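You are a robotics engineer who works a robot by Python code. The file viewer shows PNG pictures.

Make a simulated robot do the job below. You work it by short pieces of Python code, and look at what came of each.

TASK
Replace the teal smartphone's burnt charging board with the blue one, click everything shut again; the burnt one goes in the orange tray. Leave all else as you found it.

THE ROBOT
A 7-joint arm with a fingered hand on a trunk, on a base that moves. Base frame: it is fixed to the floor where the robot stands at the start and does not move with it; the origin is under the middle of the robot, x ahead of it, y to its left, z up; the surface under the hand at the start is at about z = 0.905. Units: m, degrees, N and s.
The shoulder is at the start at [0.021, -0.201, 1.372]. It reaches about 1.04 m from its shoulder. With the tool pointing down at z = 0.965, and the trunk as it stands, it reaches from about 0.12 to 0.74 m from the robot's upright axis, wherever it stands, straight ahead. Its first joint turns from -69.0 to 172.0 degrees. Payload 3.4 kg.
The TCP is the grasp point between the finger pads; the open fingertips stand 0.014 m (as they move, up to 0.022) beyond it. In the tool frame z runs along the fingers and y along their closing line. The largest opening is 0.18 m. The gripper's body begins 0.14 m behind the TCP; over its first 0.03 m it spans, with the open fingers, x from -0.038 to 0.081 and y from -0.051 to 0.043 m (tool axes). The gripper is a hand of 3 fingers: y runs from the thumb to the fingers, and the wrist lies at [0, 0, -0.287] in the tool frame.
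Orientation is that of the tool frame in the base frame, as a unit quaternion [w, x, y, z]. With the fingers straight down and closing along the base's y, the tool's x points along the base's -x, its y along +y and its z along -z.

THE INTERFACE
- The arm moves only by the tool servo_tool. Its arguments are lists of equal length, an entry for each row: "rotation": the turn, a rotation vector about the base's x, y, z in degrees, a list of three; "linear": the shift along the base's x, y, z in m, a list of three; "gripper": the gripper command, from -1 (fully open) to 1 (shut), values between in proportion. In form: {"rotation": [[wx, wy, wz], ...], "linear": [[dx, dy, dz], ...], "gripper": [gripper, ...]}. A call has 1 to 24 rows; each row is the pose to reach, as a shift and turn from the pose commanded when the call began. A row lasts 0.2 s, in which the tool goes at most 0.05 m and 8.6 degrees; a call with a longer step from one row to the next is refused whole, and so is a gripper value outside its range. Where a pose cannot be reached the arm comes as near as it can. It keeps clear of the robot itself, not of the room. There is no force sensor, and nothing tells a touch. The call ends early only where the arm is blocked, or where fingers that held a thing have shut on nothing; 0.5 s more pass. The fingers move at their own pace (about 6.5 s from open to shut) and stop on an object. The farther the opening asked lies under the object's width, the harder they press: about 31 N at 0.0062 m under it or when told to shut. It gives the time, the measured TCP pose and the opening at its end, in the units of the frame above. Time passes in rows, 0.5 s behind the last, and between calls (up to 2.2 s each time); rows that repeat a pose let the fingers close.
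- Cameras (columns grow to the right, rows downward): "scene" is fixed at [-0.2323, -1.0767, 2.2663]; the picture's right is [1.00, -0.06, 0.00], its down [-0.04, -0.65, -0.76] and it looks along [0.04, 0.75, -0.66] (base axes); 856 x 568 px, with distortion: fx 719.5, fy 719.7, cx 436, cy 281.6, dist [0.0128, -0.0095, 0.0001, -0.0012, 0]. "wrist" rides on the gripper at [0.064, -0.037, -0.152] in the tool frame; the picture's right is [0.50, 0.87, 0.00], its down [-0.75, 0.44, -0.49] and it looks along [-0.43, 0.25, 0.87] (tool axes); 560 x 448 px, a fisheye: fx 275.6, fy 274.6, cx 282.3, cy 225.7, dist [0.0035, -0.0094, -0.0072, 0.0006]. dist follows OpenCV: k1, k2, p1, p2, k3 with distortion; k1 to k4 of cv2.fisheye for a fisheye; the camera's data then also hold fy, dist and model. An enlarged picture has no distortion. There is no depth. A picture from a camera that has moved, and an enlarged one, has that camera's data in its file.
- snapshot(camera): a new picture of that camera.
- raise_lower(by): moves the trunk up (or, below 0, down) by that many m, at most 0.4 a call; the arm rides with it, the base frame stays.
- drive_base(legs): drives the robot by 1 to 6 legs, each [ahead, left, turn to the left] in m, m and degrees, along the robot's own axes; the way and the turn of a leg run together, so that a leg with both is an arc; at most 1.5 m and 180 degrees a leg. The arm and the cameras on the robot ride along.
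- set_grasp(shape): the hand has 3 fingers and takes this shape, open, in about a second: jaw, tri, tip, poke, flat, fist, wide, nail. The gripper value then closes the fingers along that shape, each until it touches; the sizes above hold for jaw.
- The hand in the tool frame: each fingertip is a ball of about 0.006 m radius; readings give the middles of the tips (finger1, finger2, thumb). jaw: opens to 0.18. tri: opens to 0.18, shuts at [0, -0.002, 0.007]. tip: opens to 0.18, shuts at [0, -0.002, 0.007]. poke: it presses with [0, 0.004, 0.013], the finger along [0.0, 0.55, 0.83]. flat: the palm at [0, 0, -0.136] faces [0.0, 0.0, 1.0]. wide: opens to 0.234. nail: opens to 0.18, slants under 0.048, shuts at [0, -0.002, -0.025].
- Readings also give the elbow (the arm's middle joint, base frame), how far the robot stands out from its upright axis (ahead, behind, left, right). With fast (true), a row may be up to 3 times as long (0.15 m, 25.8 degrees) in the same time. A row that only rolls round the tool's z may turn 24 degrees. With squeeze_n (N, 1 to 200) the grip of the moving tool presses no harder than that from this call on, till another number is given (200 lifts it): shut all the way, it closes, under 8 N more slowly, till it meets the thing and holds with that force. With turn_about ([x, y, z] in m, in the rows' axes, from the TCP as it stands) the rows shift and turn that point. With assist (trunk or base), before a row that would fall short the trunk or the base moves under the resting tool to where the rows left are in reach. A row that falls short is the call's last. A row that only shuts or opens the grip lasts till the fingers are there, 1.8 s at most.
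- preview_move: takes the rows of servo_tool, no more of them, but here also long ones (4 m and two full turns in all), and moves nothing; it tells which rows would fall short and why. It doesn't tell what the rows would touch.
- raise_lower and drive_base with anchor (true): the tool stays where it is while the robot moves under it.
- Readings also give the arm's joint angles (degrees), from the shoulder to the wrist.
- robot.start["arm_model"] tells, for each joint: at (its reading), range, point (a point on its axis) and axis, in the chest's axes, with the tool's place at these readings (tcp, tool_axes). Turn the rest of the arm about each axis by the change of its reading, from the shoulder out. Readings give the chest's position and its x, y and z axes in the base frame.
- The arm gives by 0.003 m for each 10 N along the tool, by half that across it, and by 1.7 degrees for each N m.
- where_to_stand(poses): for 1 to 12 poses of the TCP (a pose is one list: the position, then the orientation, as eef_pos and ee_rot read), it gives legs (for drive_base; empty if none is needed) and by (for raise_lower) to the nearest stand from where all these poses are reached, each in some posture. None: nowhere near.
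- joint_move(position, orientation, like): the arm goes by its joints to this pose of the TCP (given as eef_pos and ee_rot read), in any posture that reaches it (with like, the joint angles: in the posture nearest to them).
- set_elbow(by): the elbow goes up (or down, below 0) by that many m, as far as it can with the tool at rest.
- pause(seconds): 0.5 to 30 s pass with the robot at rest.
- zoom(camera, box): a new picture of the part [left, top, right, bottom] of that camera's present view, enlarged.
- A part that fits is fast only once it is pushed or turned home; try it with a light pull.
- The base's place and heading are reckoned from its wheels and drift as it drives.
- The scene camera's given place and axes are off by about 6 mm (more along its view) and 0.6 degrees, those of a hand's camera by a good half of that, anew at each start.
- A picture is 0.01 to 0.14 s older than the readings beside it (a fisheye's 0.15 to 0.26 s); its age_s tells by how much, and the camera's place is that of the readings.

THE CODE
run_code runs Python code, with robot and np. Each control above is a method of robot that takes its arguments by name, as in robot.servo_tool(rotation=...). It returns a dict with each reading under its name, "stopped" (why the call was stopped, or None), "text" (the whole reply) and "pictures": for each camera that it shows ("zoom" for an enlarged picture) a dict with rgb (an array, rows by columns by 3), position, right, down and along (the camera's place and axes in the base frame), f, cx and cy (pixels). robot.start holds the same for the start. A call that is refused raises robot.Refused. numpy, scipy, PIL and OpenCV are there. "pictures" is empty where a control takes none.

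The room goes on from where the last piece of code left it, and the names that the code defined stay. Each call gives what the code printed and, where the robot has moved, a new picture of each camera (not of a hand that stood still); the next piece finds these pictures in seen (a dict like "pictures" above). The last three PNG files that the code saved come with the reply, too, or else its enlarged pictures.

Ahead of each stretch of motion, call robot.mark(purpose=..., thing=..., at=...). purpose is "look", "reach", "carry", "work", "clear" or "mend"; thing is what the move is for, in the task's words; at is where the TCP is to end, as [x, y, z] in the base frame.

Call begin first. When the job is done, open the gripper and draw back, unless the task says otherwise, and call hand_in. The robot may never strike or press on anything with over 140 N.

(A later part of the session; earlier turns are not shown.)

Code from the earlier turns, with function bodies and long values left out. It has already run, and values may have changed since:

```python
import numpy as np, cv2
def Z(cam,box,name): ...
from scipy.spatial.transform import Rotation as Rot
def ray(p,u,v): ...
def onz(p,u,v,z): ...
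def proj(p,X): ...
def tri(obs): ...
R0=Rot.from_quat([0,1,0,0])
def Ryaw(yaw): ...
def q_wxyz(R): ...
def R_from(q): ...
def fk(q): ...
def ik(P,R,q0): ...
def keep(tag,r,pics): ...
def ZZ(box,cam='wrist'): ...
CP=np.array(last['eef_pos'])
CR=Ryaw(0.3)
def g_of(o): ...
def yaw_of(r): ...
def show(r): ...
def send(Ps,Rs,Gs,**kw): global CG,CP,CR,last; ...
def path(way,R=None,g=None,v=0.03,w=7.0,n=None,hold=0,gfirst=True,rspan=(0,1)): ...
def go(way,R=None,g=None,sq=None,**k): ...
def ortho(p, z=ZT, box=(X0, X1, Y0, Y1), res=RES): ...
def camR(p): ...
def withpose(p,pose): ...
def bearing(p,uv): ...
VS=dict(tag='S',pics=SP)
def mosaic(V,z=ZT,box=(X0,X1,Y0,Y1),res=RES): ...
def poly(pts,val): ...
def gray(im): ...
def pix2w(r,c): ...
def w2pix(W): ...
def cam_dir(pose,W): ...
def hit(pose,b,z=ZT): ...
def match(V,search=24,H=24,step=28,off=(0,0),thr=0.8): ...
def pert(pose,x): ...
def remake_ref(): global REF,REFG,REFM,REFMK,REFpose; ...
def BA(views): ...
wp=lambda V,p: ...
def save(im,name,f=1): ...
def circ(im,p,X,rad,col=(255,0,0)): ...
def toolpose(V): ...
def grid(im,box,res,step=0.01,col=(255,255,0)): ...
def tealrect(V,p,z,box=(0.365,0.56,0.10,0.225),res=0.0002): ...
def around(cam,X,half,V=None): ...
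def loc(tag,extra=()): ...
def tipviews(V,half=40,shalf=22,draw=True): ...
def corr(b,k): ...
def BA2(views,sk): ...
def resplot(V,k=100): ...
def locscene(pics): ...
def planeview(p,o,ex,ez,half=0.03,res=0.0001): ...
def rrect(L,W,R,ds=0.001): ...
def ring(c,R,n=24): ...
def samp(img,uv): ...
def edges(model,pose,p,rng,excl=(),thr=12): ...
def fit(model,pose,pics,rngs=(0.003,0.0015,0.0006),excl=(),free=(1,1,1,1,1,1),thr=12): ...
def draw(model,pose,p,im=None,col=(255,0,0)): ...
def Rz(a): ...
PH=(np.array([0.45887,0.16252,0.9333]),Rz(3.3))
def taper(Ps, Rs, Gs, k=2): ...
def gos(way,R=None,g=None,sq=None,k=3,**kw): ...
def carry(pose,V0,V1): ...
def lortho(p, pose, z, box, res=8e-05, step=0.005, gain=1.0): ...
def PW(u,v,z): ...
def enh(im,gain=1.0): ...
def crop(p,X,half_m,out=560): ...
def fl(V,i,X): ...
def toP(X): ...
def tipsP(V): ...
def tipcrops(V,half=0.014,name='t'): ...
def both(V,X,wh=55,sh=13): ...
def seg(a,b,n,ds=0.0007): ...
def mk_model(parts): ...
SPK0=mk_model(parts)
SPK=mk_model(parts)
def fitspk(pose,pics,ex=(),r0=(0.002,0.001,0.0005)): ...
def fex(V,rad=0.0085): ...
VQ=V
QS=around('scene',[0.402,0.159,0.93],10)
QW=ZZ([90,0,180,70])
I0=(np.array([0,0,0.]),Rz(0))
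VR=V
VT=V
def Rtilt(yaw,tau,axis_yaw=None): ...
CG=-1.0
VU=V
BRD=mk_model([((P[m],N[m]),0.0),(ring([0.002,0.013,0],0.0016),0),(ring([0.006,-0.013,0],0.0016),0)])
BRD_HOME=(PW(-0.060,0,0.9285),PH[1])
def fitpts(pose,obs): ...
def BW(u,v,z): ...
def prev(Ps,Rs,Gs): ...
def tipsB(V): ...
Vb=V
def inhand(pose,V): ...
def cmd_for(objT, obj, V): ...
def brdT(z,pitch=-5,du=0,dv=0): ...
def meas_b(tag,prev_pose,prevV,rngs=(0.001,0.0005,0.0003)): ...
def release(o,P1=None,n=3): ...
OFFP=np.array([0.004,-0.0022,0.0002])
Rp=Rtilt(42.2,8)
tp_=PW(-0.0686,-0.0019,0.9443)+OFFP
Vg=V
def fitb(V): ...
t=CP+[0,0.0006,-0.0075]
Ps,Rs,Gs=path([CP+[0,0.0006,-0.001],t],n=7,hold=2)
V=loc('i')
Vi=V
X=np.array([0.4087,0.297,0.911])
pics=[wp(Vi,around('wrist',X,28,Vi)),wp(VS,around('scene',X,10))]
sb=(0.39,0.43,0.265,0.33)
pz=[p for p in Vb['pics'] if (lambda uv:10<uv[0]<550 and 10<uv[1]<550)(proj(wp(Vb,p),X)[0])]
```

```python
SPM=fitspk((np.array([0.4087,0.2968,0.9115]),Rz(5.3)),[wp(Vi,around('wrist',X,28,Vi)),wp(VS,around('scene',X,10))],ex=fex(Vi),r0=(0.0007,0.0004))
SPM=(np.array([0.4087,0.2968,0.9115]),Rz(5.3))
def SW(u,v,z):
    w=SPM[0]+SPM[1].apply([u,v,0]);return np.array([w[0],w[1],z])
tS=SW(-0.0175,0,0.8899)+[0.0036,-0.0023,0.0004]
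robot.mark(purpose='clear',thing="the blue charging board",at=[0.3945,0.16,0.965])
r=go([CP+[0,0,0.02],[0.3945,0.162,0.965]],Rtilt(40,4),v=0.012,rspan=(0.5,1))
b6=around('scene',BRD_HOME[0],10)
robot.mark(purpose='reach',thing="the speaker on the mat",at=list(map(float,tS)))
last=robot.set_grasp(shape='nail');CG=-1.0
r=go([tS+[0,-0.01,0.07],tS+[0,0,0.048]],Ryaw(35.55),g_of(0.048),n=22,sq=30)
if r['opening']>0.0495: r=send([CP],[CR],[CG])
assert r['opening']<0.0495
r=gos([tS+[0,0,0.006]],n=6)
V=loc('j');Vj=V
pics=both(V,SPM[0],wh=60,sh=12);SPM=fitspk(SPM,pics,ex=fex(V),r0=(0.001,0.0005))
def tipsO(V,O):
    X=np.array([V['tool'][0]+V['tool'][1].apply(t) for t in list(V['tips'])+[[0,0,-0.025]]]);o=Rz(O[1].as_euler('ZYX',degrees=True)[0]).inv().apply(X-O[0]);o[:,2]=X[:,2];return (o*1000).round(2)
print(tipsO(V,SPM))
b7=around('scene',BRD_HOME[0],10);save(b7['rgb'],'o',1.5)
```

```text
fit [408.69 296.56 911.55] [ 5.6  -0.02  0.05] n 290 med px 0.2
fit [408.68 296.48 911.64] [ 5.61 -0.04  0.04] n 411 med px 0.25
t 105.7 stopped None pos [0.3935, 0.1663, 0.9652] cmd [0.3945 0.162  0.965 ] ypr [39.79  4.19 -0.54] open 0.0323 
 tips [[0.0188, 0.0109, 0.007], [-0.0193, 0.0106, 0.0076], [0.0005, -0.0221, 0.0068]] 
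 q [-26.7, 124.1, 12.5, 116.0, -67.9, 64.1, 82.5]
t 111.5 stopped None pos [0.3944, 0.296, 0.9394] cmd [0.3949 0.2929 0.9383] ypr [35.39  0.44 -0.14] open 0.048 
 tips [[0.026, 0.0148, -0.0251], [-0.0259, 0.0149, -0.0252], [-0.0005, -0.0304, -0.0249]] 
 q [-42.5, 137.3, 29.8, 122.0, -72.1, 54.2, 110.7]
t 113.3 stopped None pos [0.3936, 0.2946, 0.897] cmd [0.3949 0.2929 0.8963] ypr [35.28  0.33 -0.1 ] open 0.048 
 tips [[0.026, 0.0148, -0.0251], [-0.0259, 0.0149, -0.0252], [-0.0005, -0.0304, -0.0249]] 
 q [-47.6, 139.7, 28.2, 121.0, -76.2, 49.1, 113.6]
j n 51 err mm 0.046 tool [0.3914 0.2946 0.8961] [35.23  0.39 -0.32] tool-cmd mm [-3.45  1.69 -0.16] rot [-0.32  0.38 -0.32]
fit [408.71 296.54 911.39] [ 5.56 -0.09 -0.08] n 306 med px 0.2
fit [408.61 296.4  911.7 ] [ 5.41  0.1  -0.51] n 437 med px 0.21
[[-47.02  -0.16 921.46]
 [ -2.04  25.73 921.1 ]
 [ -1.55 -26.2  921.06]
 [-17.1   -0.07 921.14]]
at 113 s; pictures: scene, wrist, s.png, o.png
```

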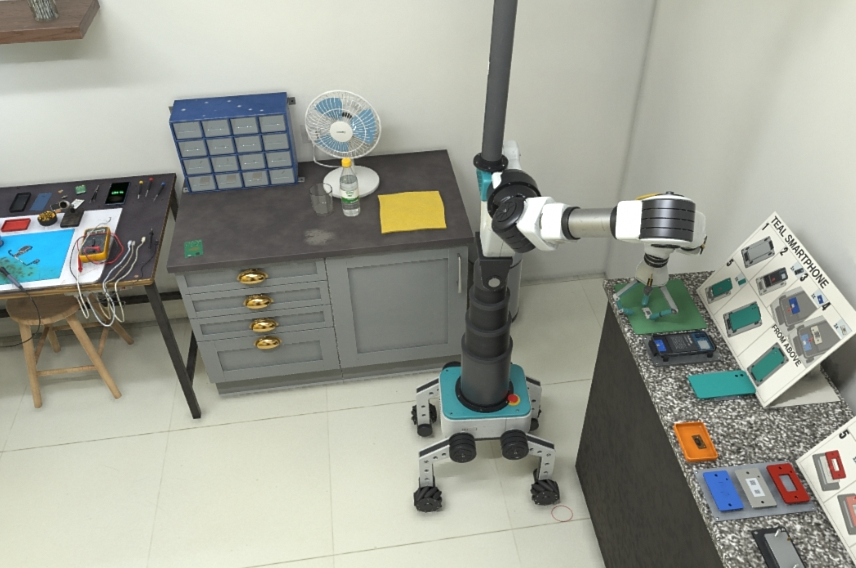

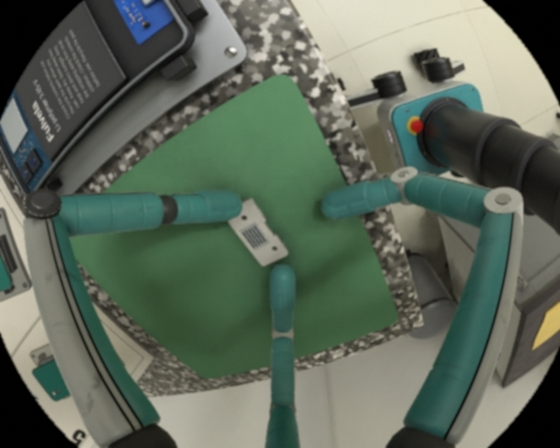

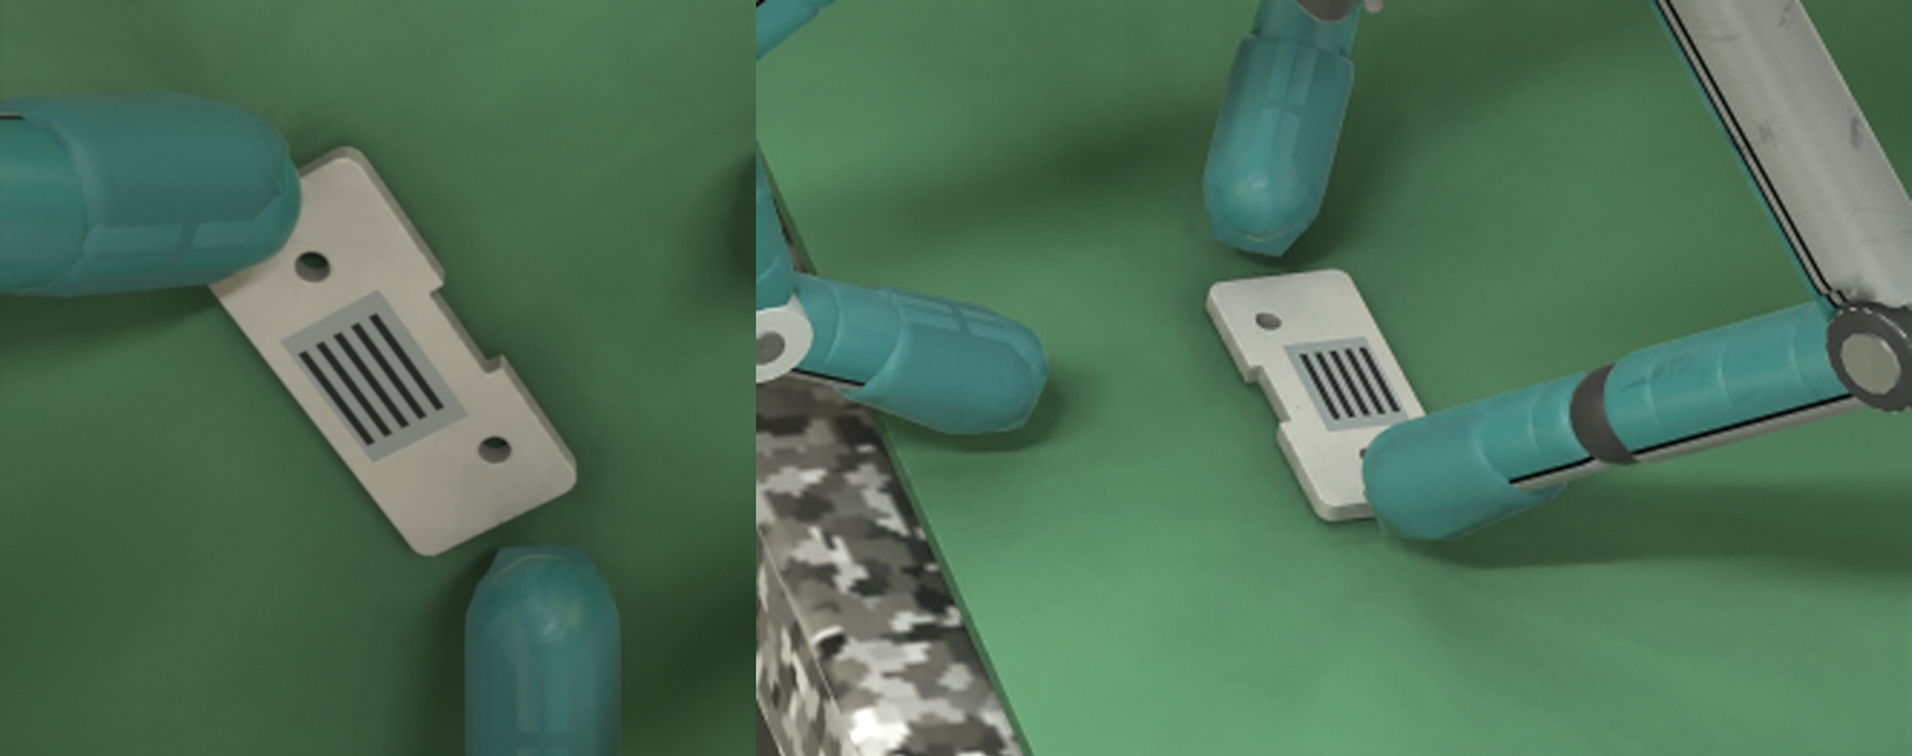

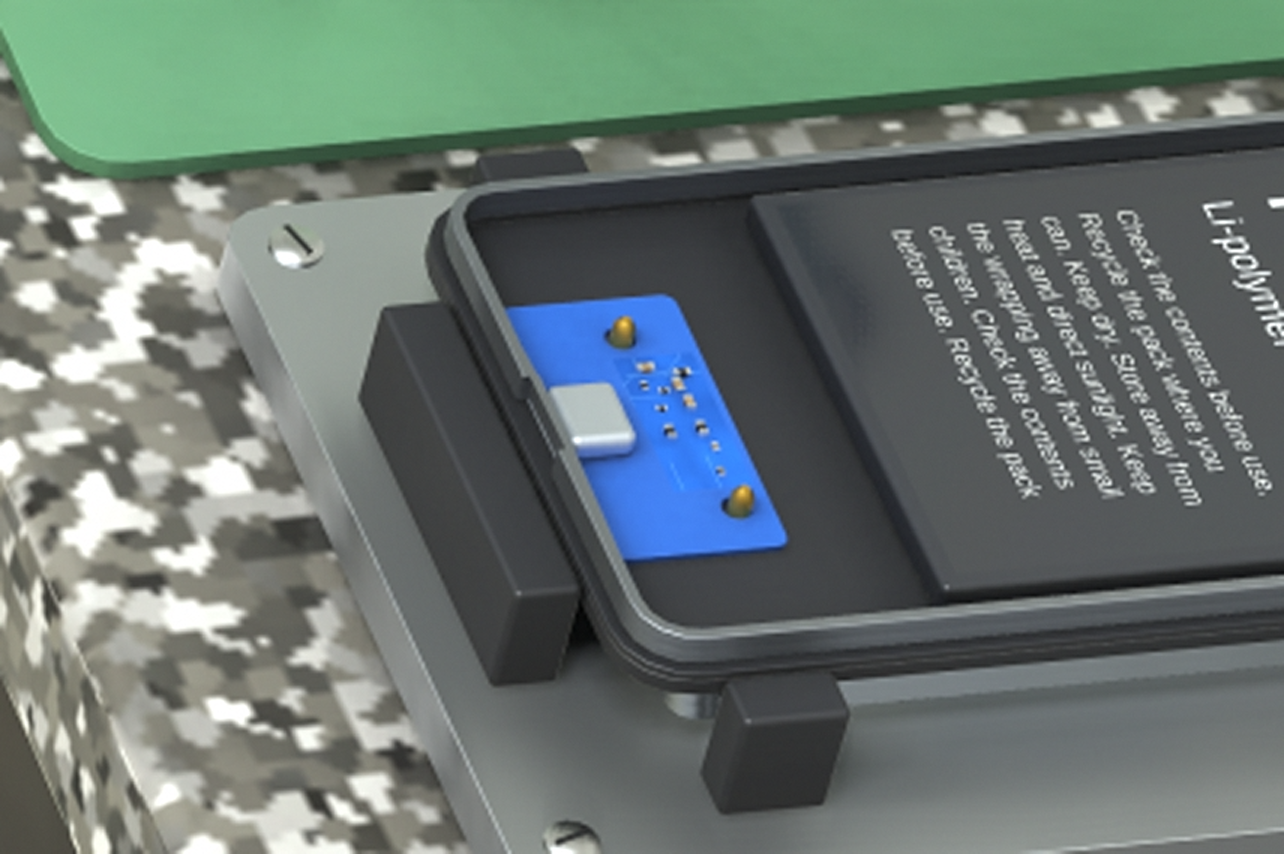

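```python
jw=ZZ([90,0,200,75])
b8=fit(BRD,BRD_HOME,[wp(VS,b7),wp(Vj,jw)],rngs=(0.0007,0.0004),thr=10);print(toP(b8[0]))
b9=fit(BRD,BRD_HOME,[wp(VS,QS),wp(VQ,QW)],rngs=(0.0007,0.0004),thr=10);print(toP(b9[0]))
print(SPM[1].inv().apply(onz(pics[1],1281/1.35-560,256/1.35,0.9149)-SPM[0])*1e3)
t=CP+[-0.0002,0.0002,-0.0064]
Ps,Rs,Gs=taper(*path([t],n=4),k=2)
r=send(Ps+[t]*4,Rs+[CR]*4,Gs+[g_of(0.036)]*4,squeeze_n=7)
V=loc('k');Vk=V;print(tipsO(V,SPM));tipcrops(V);pics=both(V,SPM[0],wh=60,sh=12);sk=fitspk(SPM,pics,ex=fex(V))
```

```text
fit [398.99 159.44 928.13] [ 3.03 -0.97  0.23] n 321 med px 0.28
[[-59.96   0.37 928.13]]
fit [398.93 158.97 928.16] [ 3.6  -0.51  0.08] n 318 med px 0.37
[[-60.05  -0.09 928.16]]
[ 0.2697 20.8758  3.3889]
t 115.8 stopped None pos [0.3928, 0.295, 0.8906] cmd [0.3947 0.2931 0.8899] ypr [35.39  0.4  -0.25] open 0.0399 
 tips [[0.0182, 0.0104, -0.0266], [-0.022, 0.016, -0.0253], [0.0007, -0.0271, -0.0249]] 
 q [-48.3, 140.1, 28.1, 120.8, -76.9, 48.4, 114.1]
k n 33 err mm 0.037 tool [0.3914 0.2952 0.8901] [35.28  0.33 -0.37] tool-cmd mm [-3.3   2.12  0.15] rot [-0.37  0.33 -0.27]
[[-38.06   0.55 916.79]
 [ -6.    25.41 915.14]
 [ -4.22 -23.27 915.01]
 [-17.11   0.58 915.05]]
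fit [405.68 295.24 915.97] [ 6.98  8.15 -1.9 ] n 216 med px 0.47
fit [405.59 295.18 916.09] [ 6.85  8.47 -1.92] n 259 med px 0.42
at 116 s; pictures: scene, wrist, t.png, s.png
```

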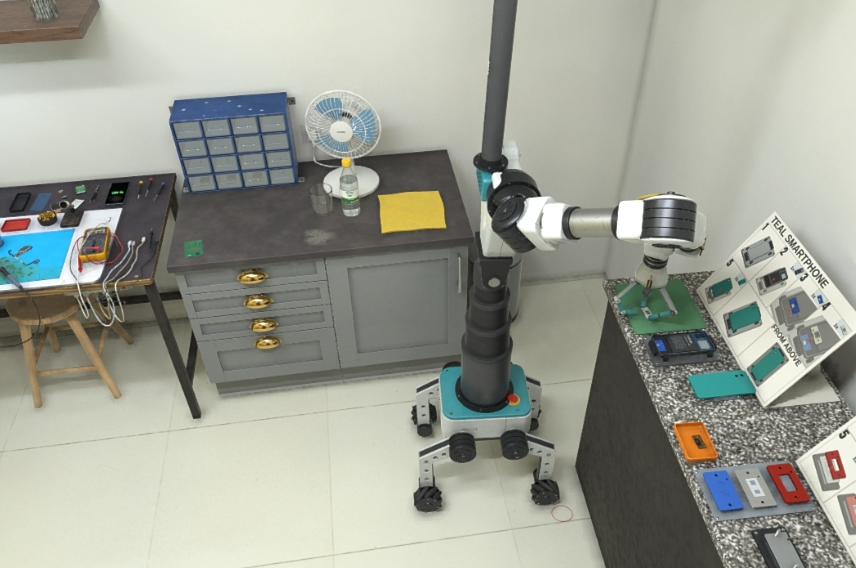

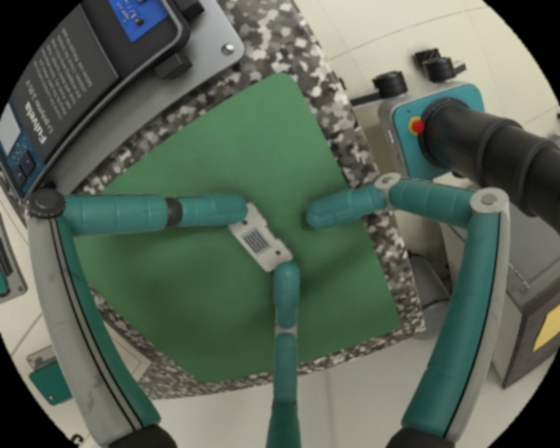

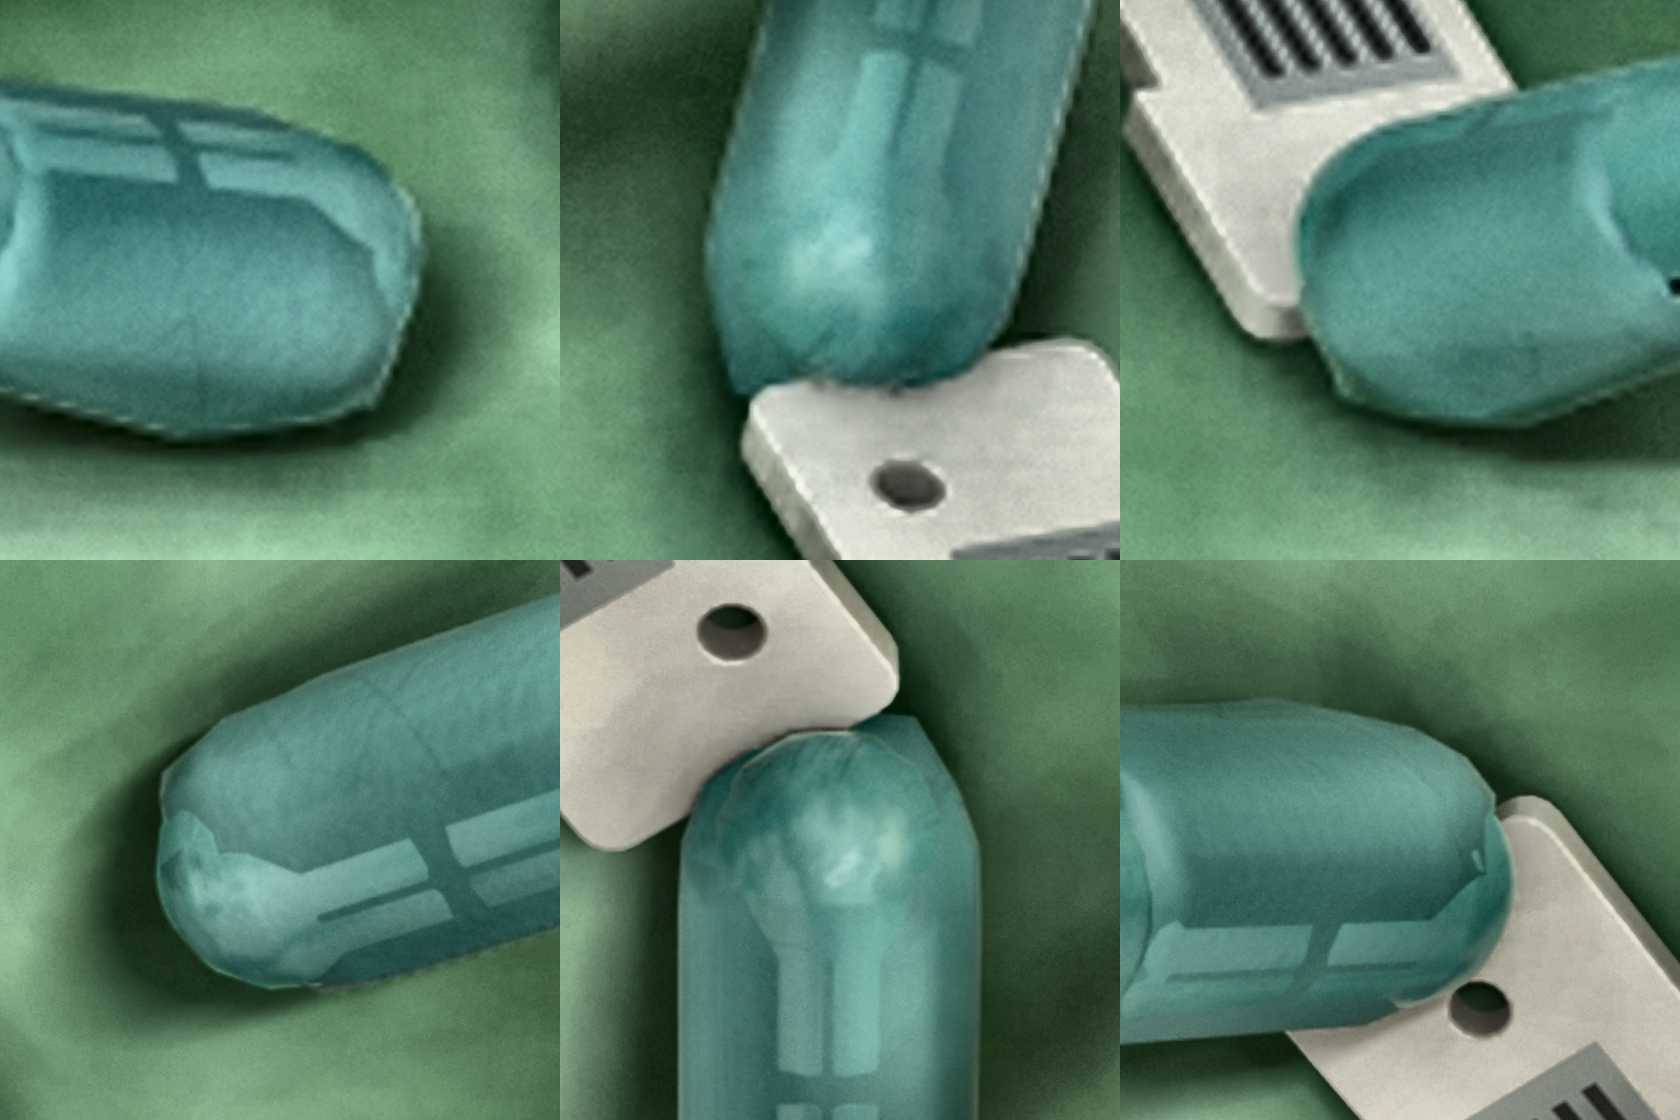

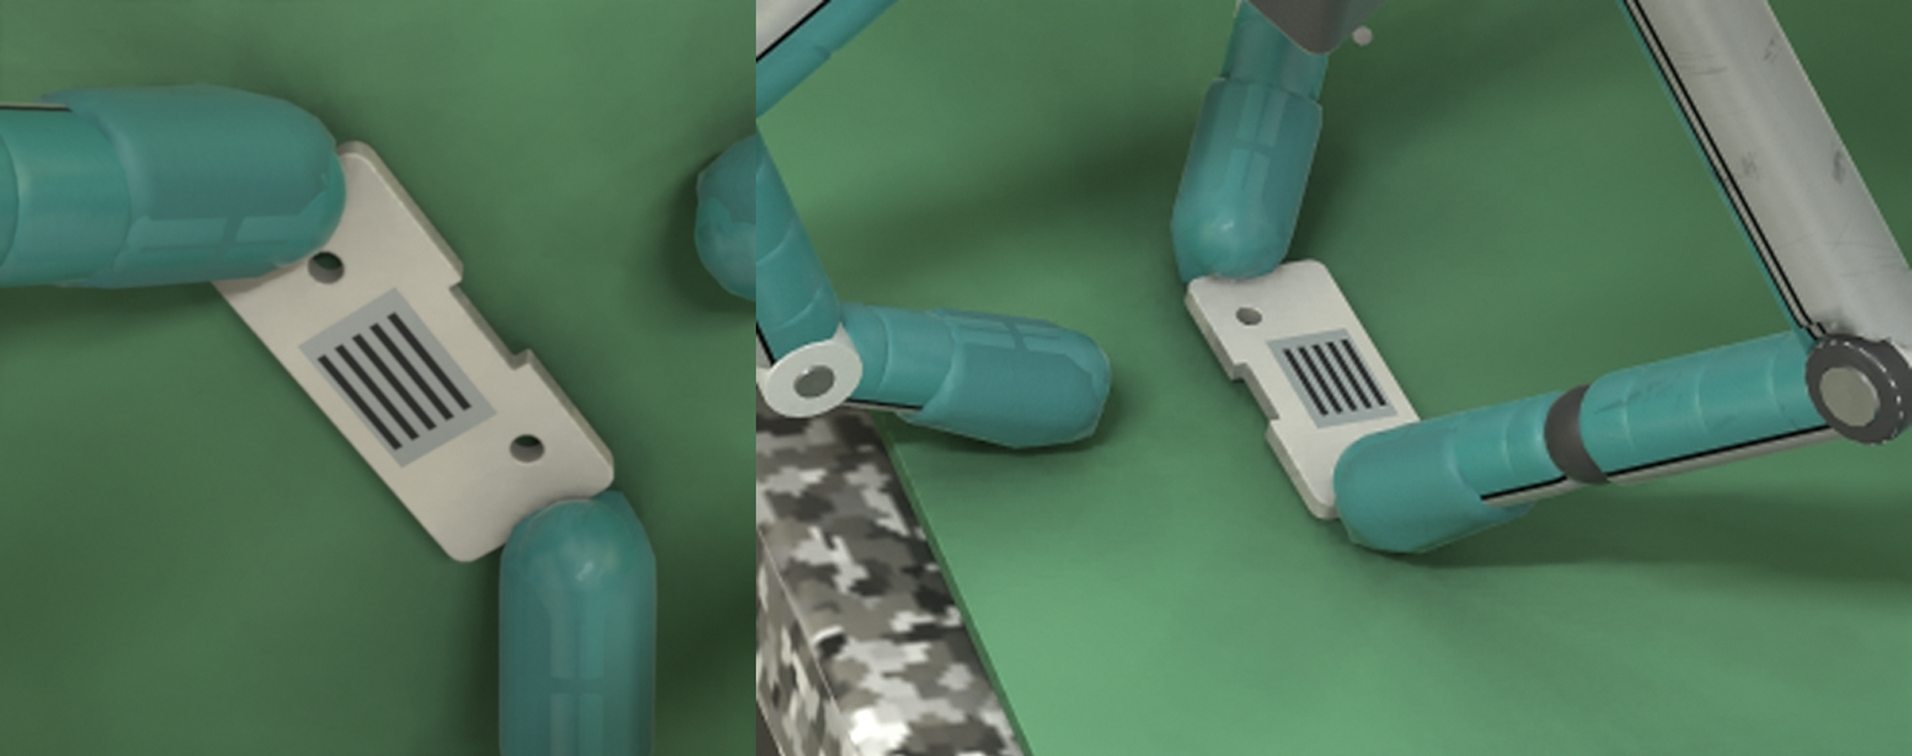

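```python
for V_ in (VR,VT,VU):
    b=fit(BRD,(BRD_HOME[0]-[0,0,0.0003],BRD_HOME[1]),[wp(V_,V_['w1']),wp(VS,V_['s1'])],rngs=(0.0008,0.0004,0.0003),excl=fex(V_),thr=8);print(V_['tag'],toP(b[0]))
k=1.35
g=fitpts(SPM,[(pics[0],(-4,13,0),(527/k,448/k)),(pics[0],(0,-13,0),(326/k,267.5/k)),(pics[0],(7,8,0),(402/k,467/k)),(pics[0],(7,-8,0),(299/k,345/k)),(pics[0],(-4,-8,0),(396/k,288/k)),(pics[0],(-4,8,0),(496/k,412/k)),(pics[1],(-4,13,0),(1248/k-560,316/k)),(pics[1],(-4,8,0),(1268/k-560,340/k)),(pics[1],(7,8,0),(1346/k-560,329/k)),(pics[1],(7,-8,0),(1398/k-560,414/k)),(pics[1],(-4,-8,0),(1318/k-560,428/k))])
sk=fitspk(g,pics,ex=fex(Vk),r0=(0.0006,0.0004))
def tilted(V,o): 
    a,b=inhand(o,V);print(a*1e3,(Ryaw(30)*b).as_euler('ZYX',degrees=True))
tilted(Vk,sk)
save(np.hstack([draw(SPK,sk,pics[0]),draw(SPK,sk,pics[1])[:560]]),'s',1.35)
```

```text
fit [398.93 159.08 928.16] [ 3.31 -1.21 -0.25] n 218 med px 0.21
R [[-60.04   0.02 928.16]]
fit [400.44 160.1  925.28] [ 4.66 -2.3   3.08] n 160 med px 0.39
T [[-58.48   0.95 925.28]]
fit [399.21 158.92 927.89] [ 3.15 -2.9  -0.51] n 202 med px 0.35
U [[-59.76  -0.16 927.89]]
pts [406.9257 297.27   911.8152] [ 8.8475 -0.3831  0.9094] 2.9940540521766934
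fit [406.73 296.99 912.13] [9.07 0.01 0.88] n 262 med px 0.23
fit [406.67 296.86 912.36] [8.99 0.19 0.7 ] n 401 med px 0.29
[-13.2498  -7.521  -22.4079] [ 3.7139 -0.1971  1.01  ]
at 116 s; pictures: s.png
```

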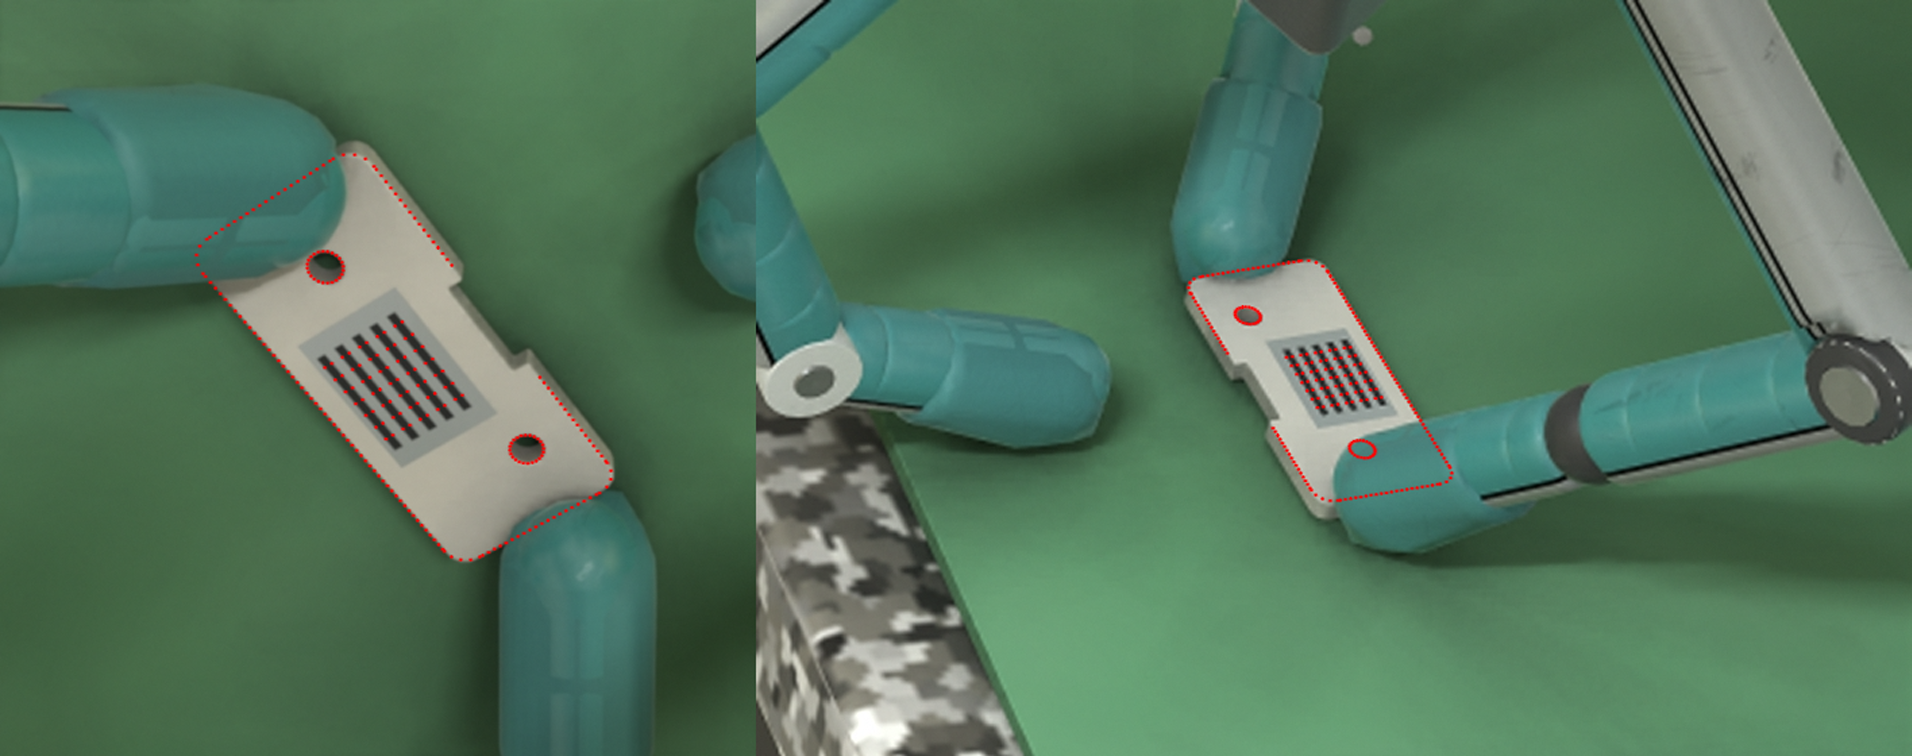

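```python
def spkT(z,du=0,dv=0): return (PW(-0.054+du,dv,z),Rz(3.35))
c,Rc,nt=cmd_for(spkT(0.9385),sk,Vk)
c=nt+[0.0039,-0.0022,0.0004];print(c,(Rc*R0.inv()).as_euler('zyx',degrees=True))
robot.mark(purpose='carry',thing="the speaker, back onto the dowels",at=list(map(float,c-[0,0,0.005])))
r=gos([CP+[0,0,0.03],[CP[0],CP[1]-0.025,0.931],c+[0,0.015,0.013],c],Rc,v=0.022)
def meas_s(tag,prev_pose,prevV,r0=(0.0008,0.0004)):
    V=loc(tag);g=carry(prev_pose,prevV,V);pics=both(V,g[0],wh=58,sh=10)
    print('carried',toP(g[0]),g[1].as_euler('ZYX',degrees=True))
    b=fitspk(g,pics,ex=fex(V),r0=r0);print('fitted',toP(b[0]))
    for q in (g,b): print('holes',toP(q[0]+q[1].apply([[-0.004,0.013,-0.003],[0,-0.013,-0.003]])).ravel())
    save(np.hstack([draw(SPK0,b,pics[0]),draw(SPK0,b,pics[1])[:560]]),'s',1.35)
    return V,b,g
Vl,s2,g2=meas_s('l',sk,Vk)
```

```text
[0.3936 0.1568 0.9165] [29.9055 -0.2267 -0.6842]
t 119.1 stopped None pos [0.3922, 0.1589, 0.9168] cmd [0.3936 0.1568 0.9165] ypr [29.91 -0.07 -0.69] open 0.039 
 tips [[0.0182, 0.0104, -0.0266], [-0.0238, 0.0149, -0.0238], [0.0007, -0.0271, -0.0249]] 
 q [-32.2, 118.1, 15.2, 118.7, -79.7, 60.8, 98.6]
l n 506 err mm 0.038 tool [0.3895 0.1589 0.9161] [29.73 -0.03 -0.97] tool-cmd mm [-4.03  2.1  -0.44] rot [-0.29  0.19 -0.17]
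carried [[-54.2   -0.08 938.51]] [ 3.4507 -0.1732  0.0363]
fit [405.23 159.49 938.1 ] [ 0.49 -4.18 -0.83] n 254 med px 0.38
fit [405.17 159.38 938.22] [ 0.61 -4.24 -0.48] n 392 med px 0.46
fitted [[-53.79  -0.05 938.22]]
holes [-58.23  12.91 935.5  -54.16 -13.08 935.5 ]
holes [-56.94  13.09 934.82 -54.19 -13.07 935.34]
at 119 s; pictures: scene, wrist, s.png
```

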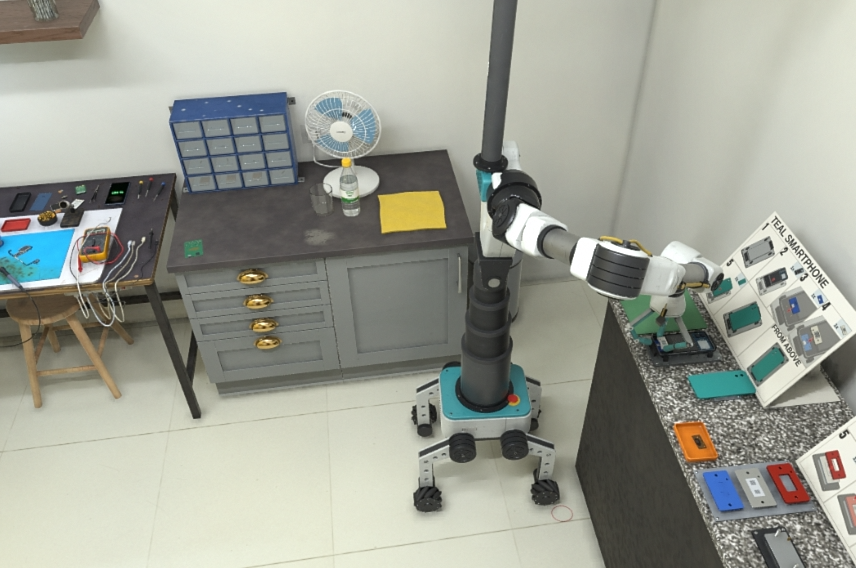

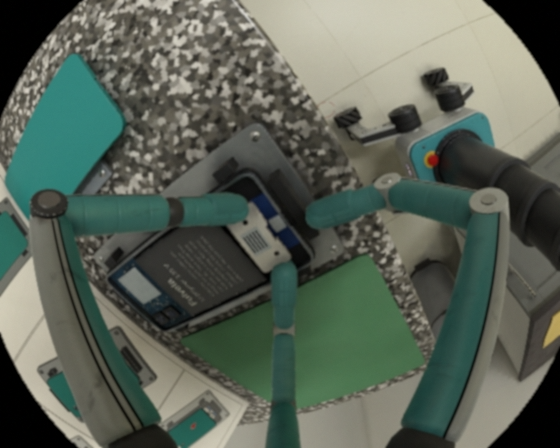

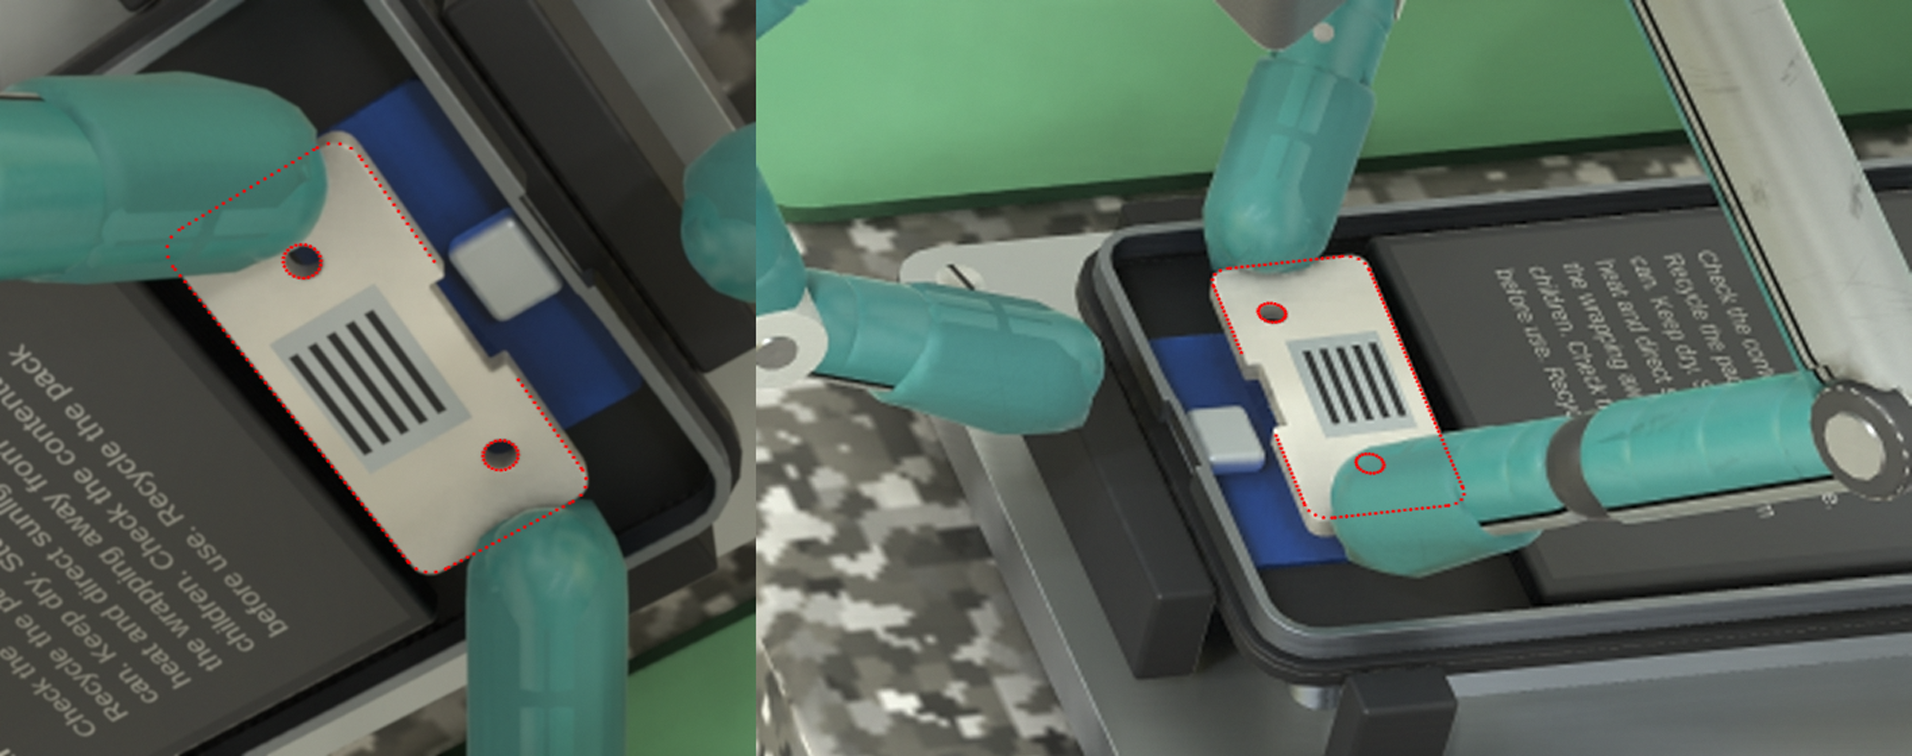

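```python
s2=fitspk(s2,[wp(Vl,Vl['w1']),wp(VS,Vl['s1'])],ex=fex(Vl),r0=(0.0005,0.0003))
T=(PW(-0.054,-0.0001,0.9362),Rot.from_euler('ZYX',[3.35,-1,0],degrees=True))
c,Rc,nt=cmd_for(T,s2,Vl);print(c-CP)
r=gos([c],Rc,n=4,k=3)
g=carry(s2,Vl,Vl)
Vm,s3,g3=meas_s('m',s2,Vl)
```

```text
fit [405.25 159.48 938.02] [ 0.66 -4.36 -0.31] n 256 med px 0.38
fit [405.17 159.33 938.22] [ 0.69 -4.13 -0.25] n 386 med px 0.43
[-0.0014 -0.0007 -0.0011]
t 120.6 stopped None pos [0.3902, 0.1588, 0.9157] cmd [0.3922 0.1561 0.9154] ypr [32.79  3.07 -0.54] open 0.039 
 tips [[0.0182, 0.0104, -0.0266], [-0.0238, 0.0149, -0.0238], [0.0007, -0.0271, -0.0249]] 
 q [-34.3, 119.2, 16.3, 116.3, -76.4, 62.2, 93.3]
m n 444 err mm 0.031 tool [0.3882 0.1581 0.9153] [32.58  2.98 -0.78] tool-cmd mm [-3.97  2.06 -0.07] rot [-0.16  0.1  -0.03]
carried [[-53.98  -0.16 936.6 ]] [ 3.4769 -1.0833  0.1373]
fit [405.21 159.81 935.62] [ 3.58 -2.47 -0.01] n 261 med px 0.14
fit [405.17 159.74 935.76] [ 3.54 -2.32 -0.14] n 399 med px 0.18
fitted [[-53.77   0.31 935.76]]
holes [-57.96  12.84 933.55 -53.88 -13.15 933.57]
holes [-57.7   13.29 932.56 -53.59 -12.69 932.79]
at 121 s; pictures: scene, wrist, s.png
```

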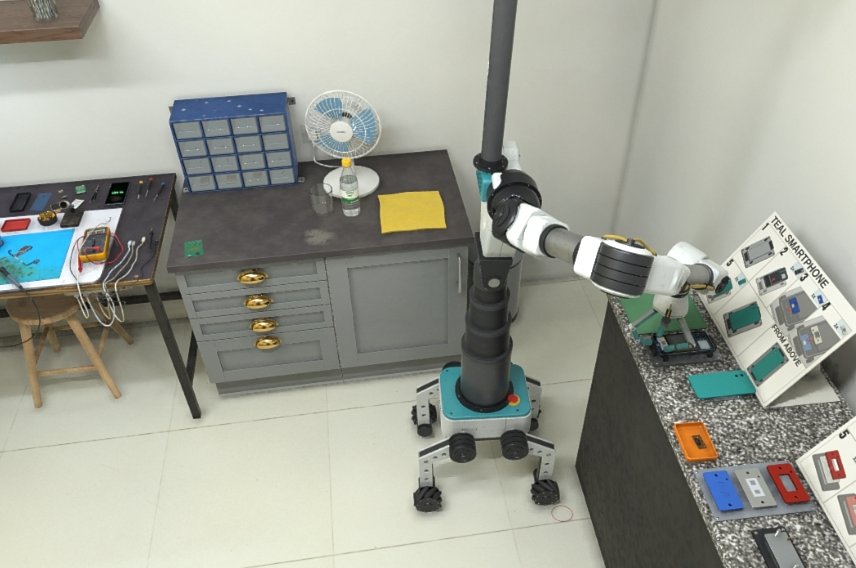

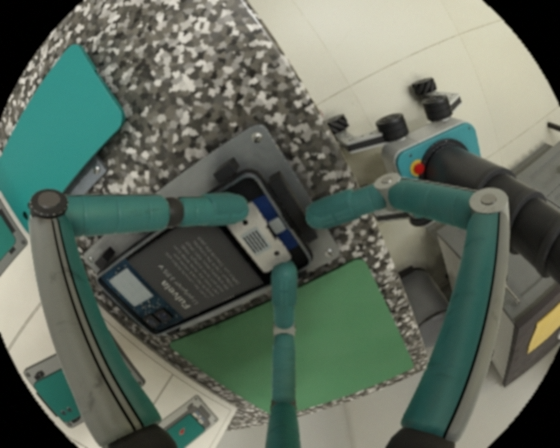

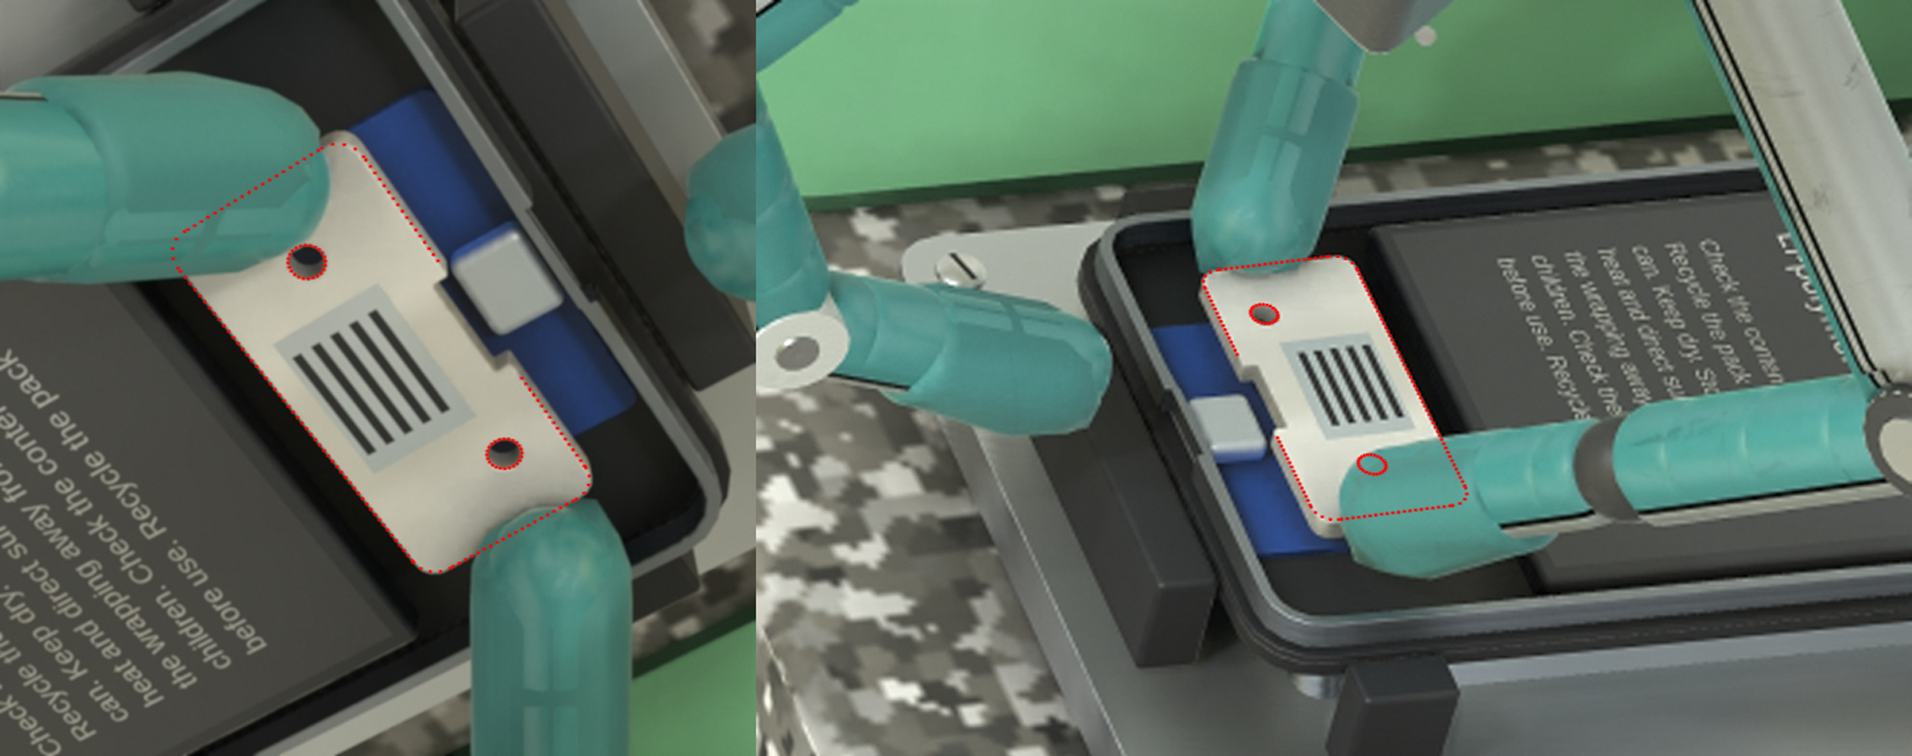

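```python
d=PH[1].apply([-0.0002,-0.0002,0])
r=gos([CP+d+[0,0,-0.0005],CP+d+[0,0,-0.0042]],n=5,k=2)
Vn,s4,g4=meas_s('n',s3,Vm)
```

```text
t 122.2 stopped None pos [0.39, 0.159, 0.9133] cmd [0.392  0.1559 0.9112] ypr [32.53  2.77 -0.33] open 0.0397 
 tips [[0.0171, 0.0103, -0.0271], [-0.0222, 0.0159, -0.0252], [0.0004, -0.0267, -0.026]] 
 q [-34.7, 119.1, 16.2, 116.2, -76.6, 61.7, 93.3]
n n 436 err mm 0.033 tool [0.3886 0.1582 0.9128] [32.47  2.85 -0.64] tool-cmd mm [-3.45  2.33  1.63] rot [-0.03 -0.04 -0.13]
carried [[-53.48   0.28 933.3 ]] [ 3.4327 -2.4681 -0.0161]
fit [404.89 159.81 933.46] [ 5.45 -1.5   1.43] n 258 med px 0.17
fit [404.87 159.75 933.59] [ 5.39 -1.35  1.23] n 398 med px 0.18
fitted [[-54.07   0.35 933.59]]
holes [-57.38  13.27 930.13 -53.32 -12.72 930.31]
holes [-58.48  13.26 930.77 -53.52 -12.57 930.31]
at 122 s; pictures: scene, wrist, s.png
```

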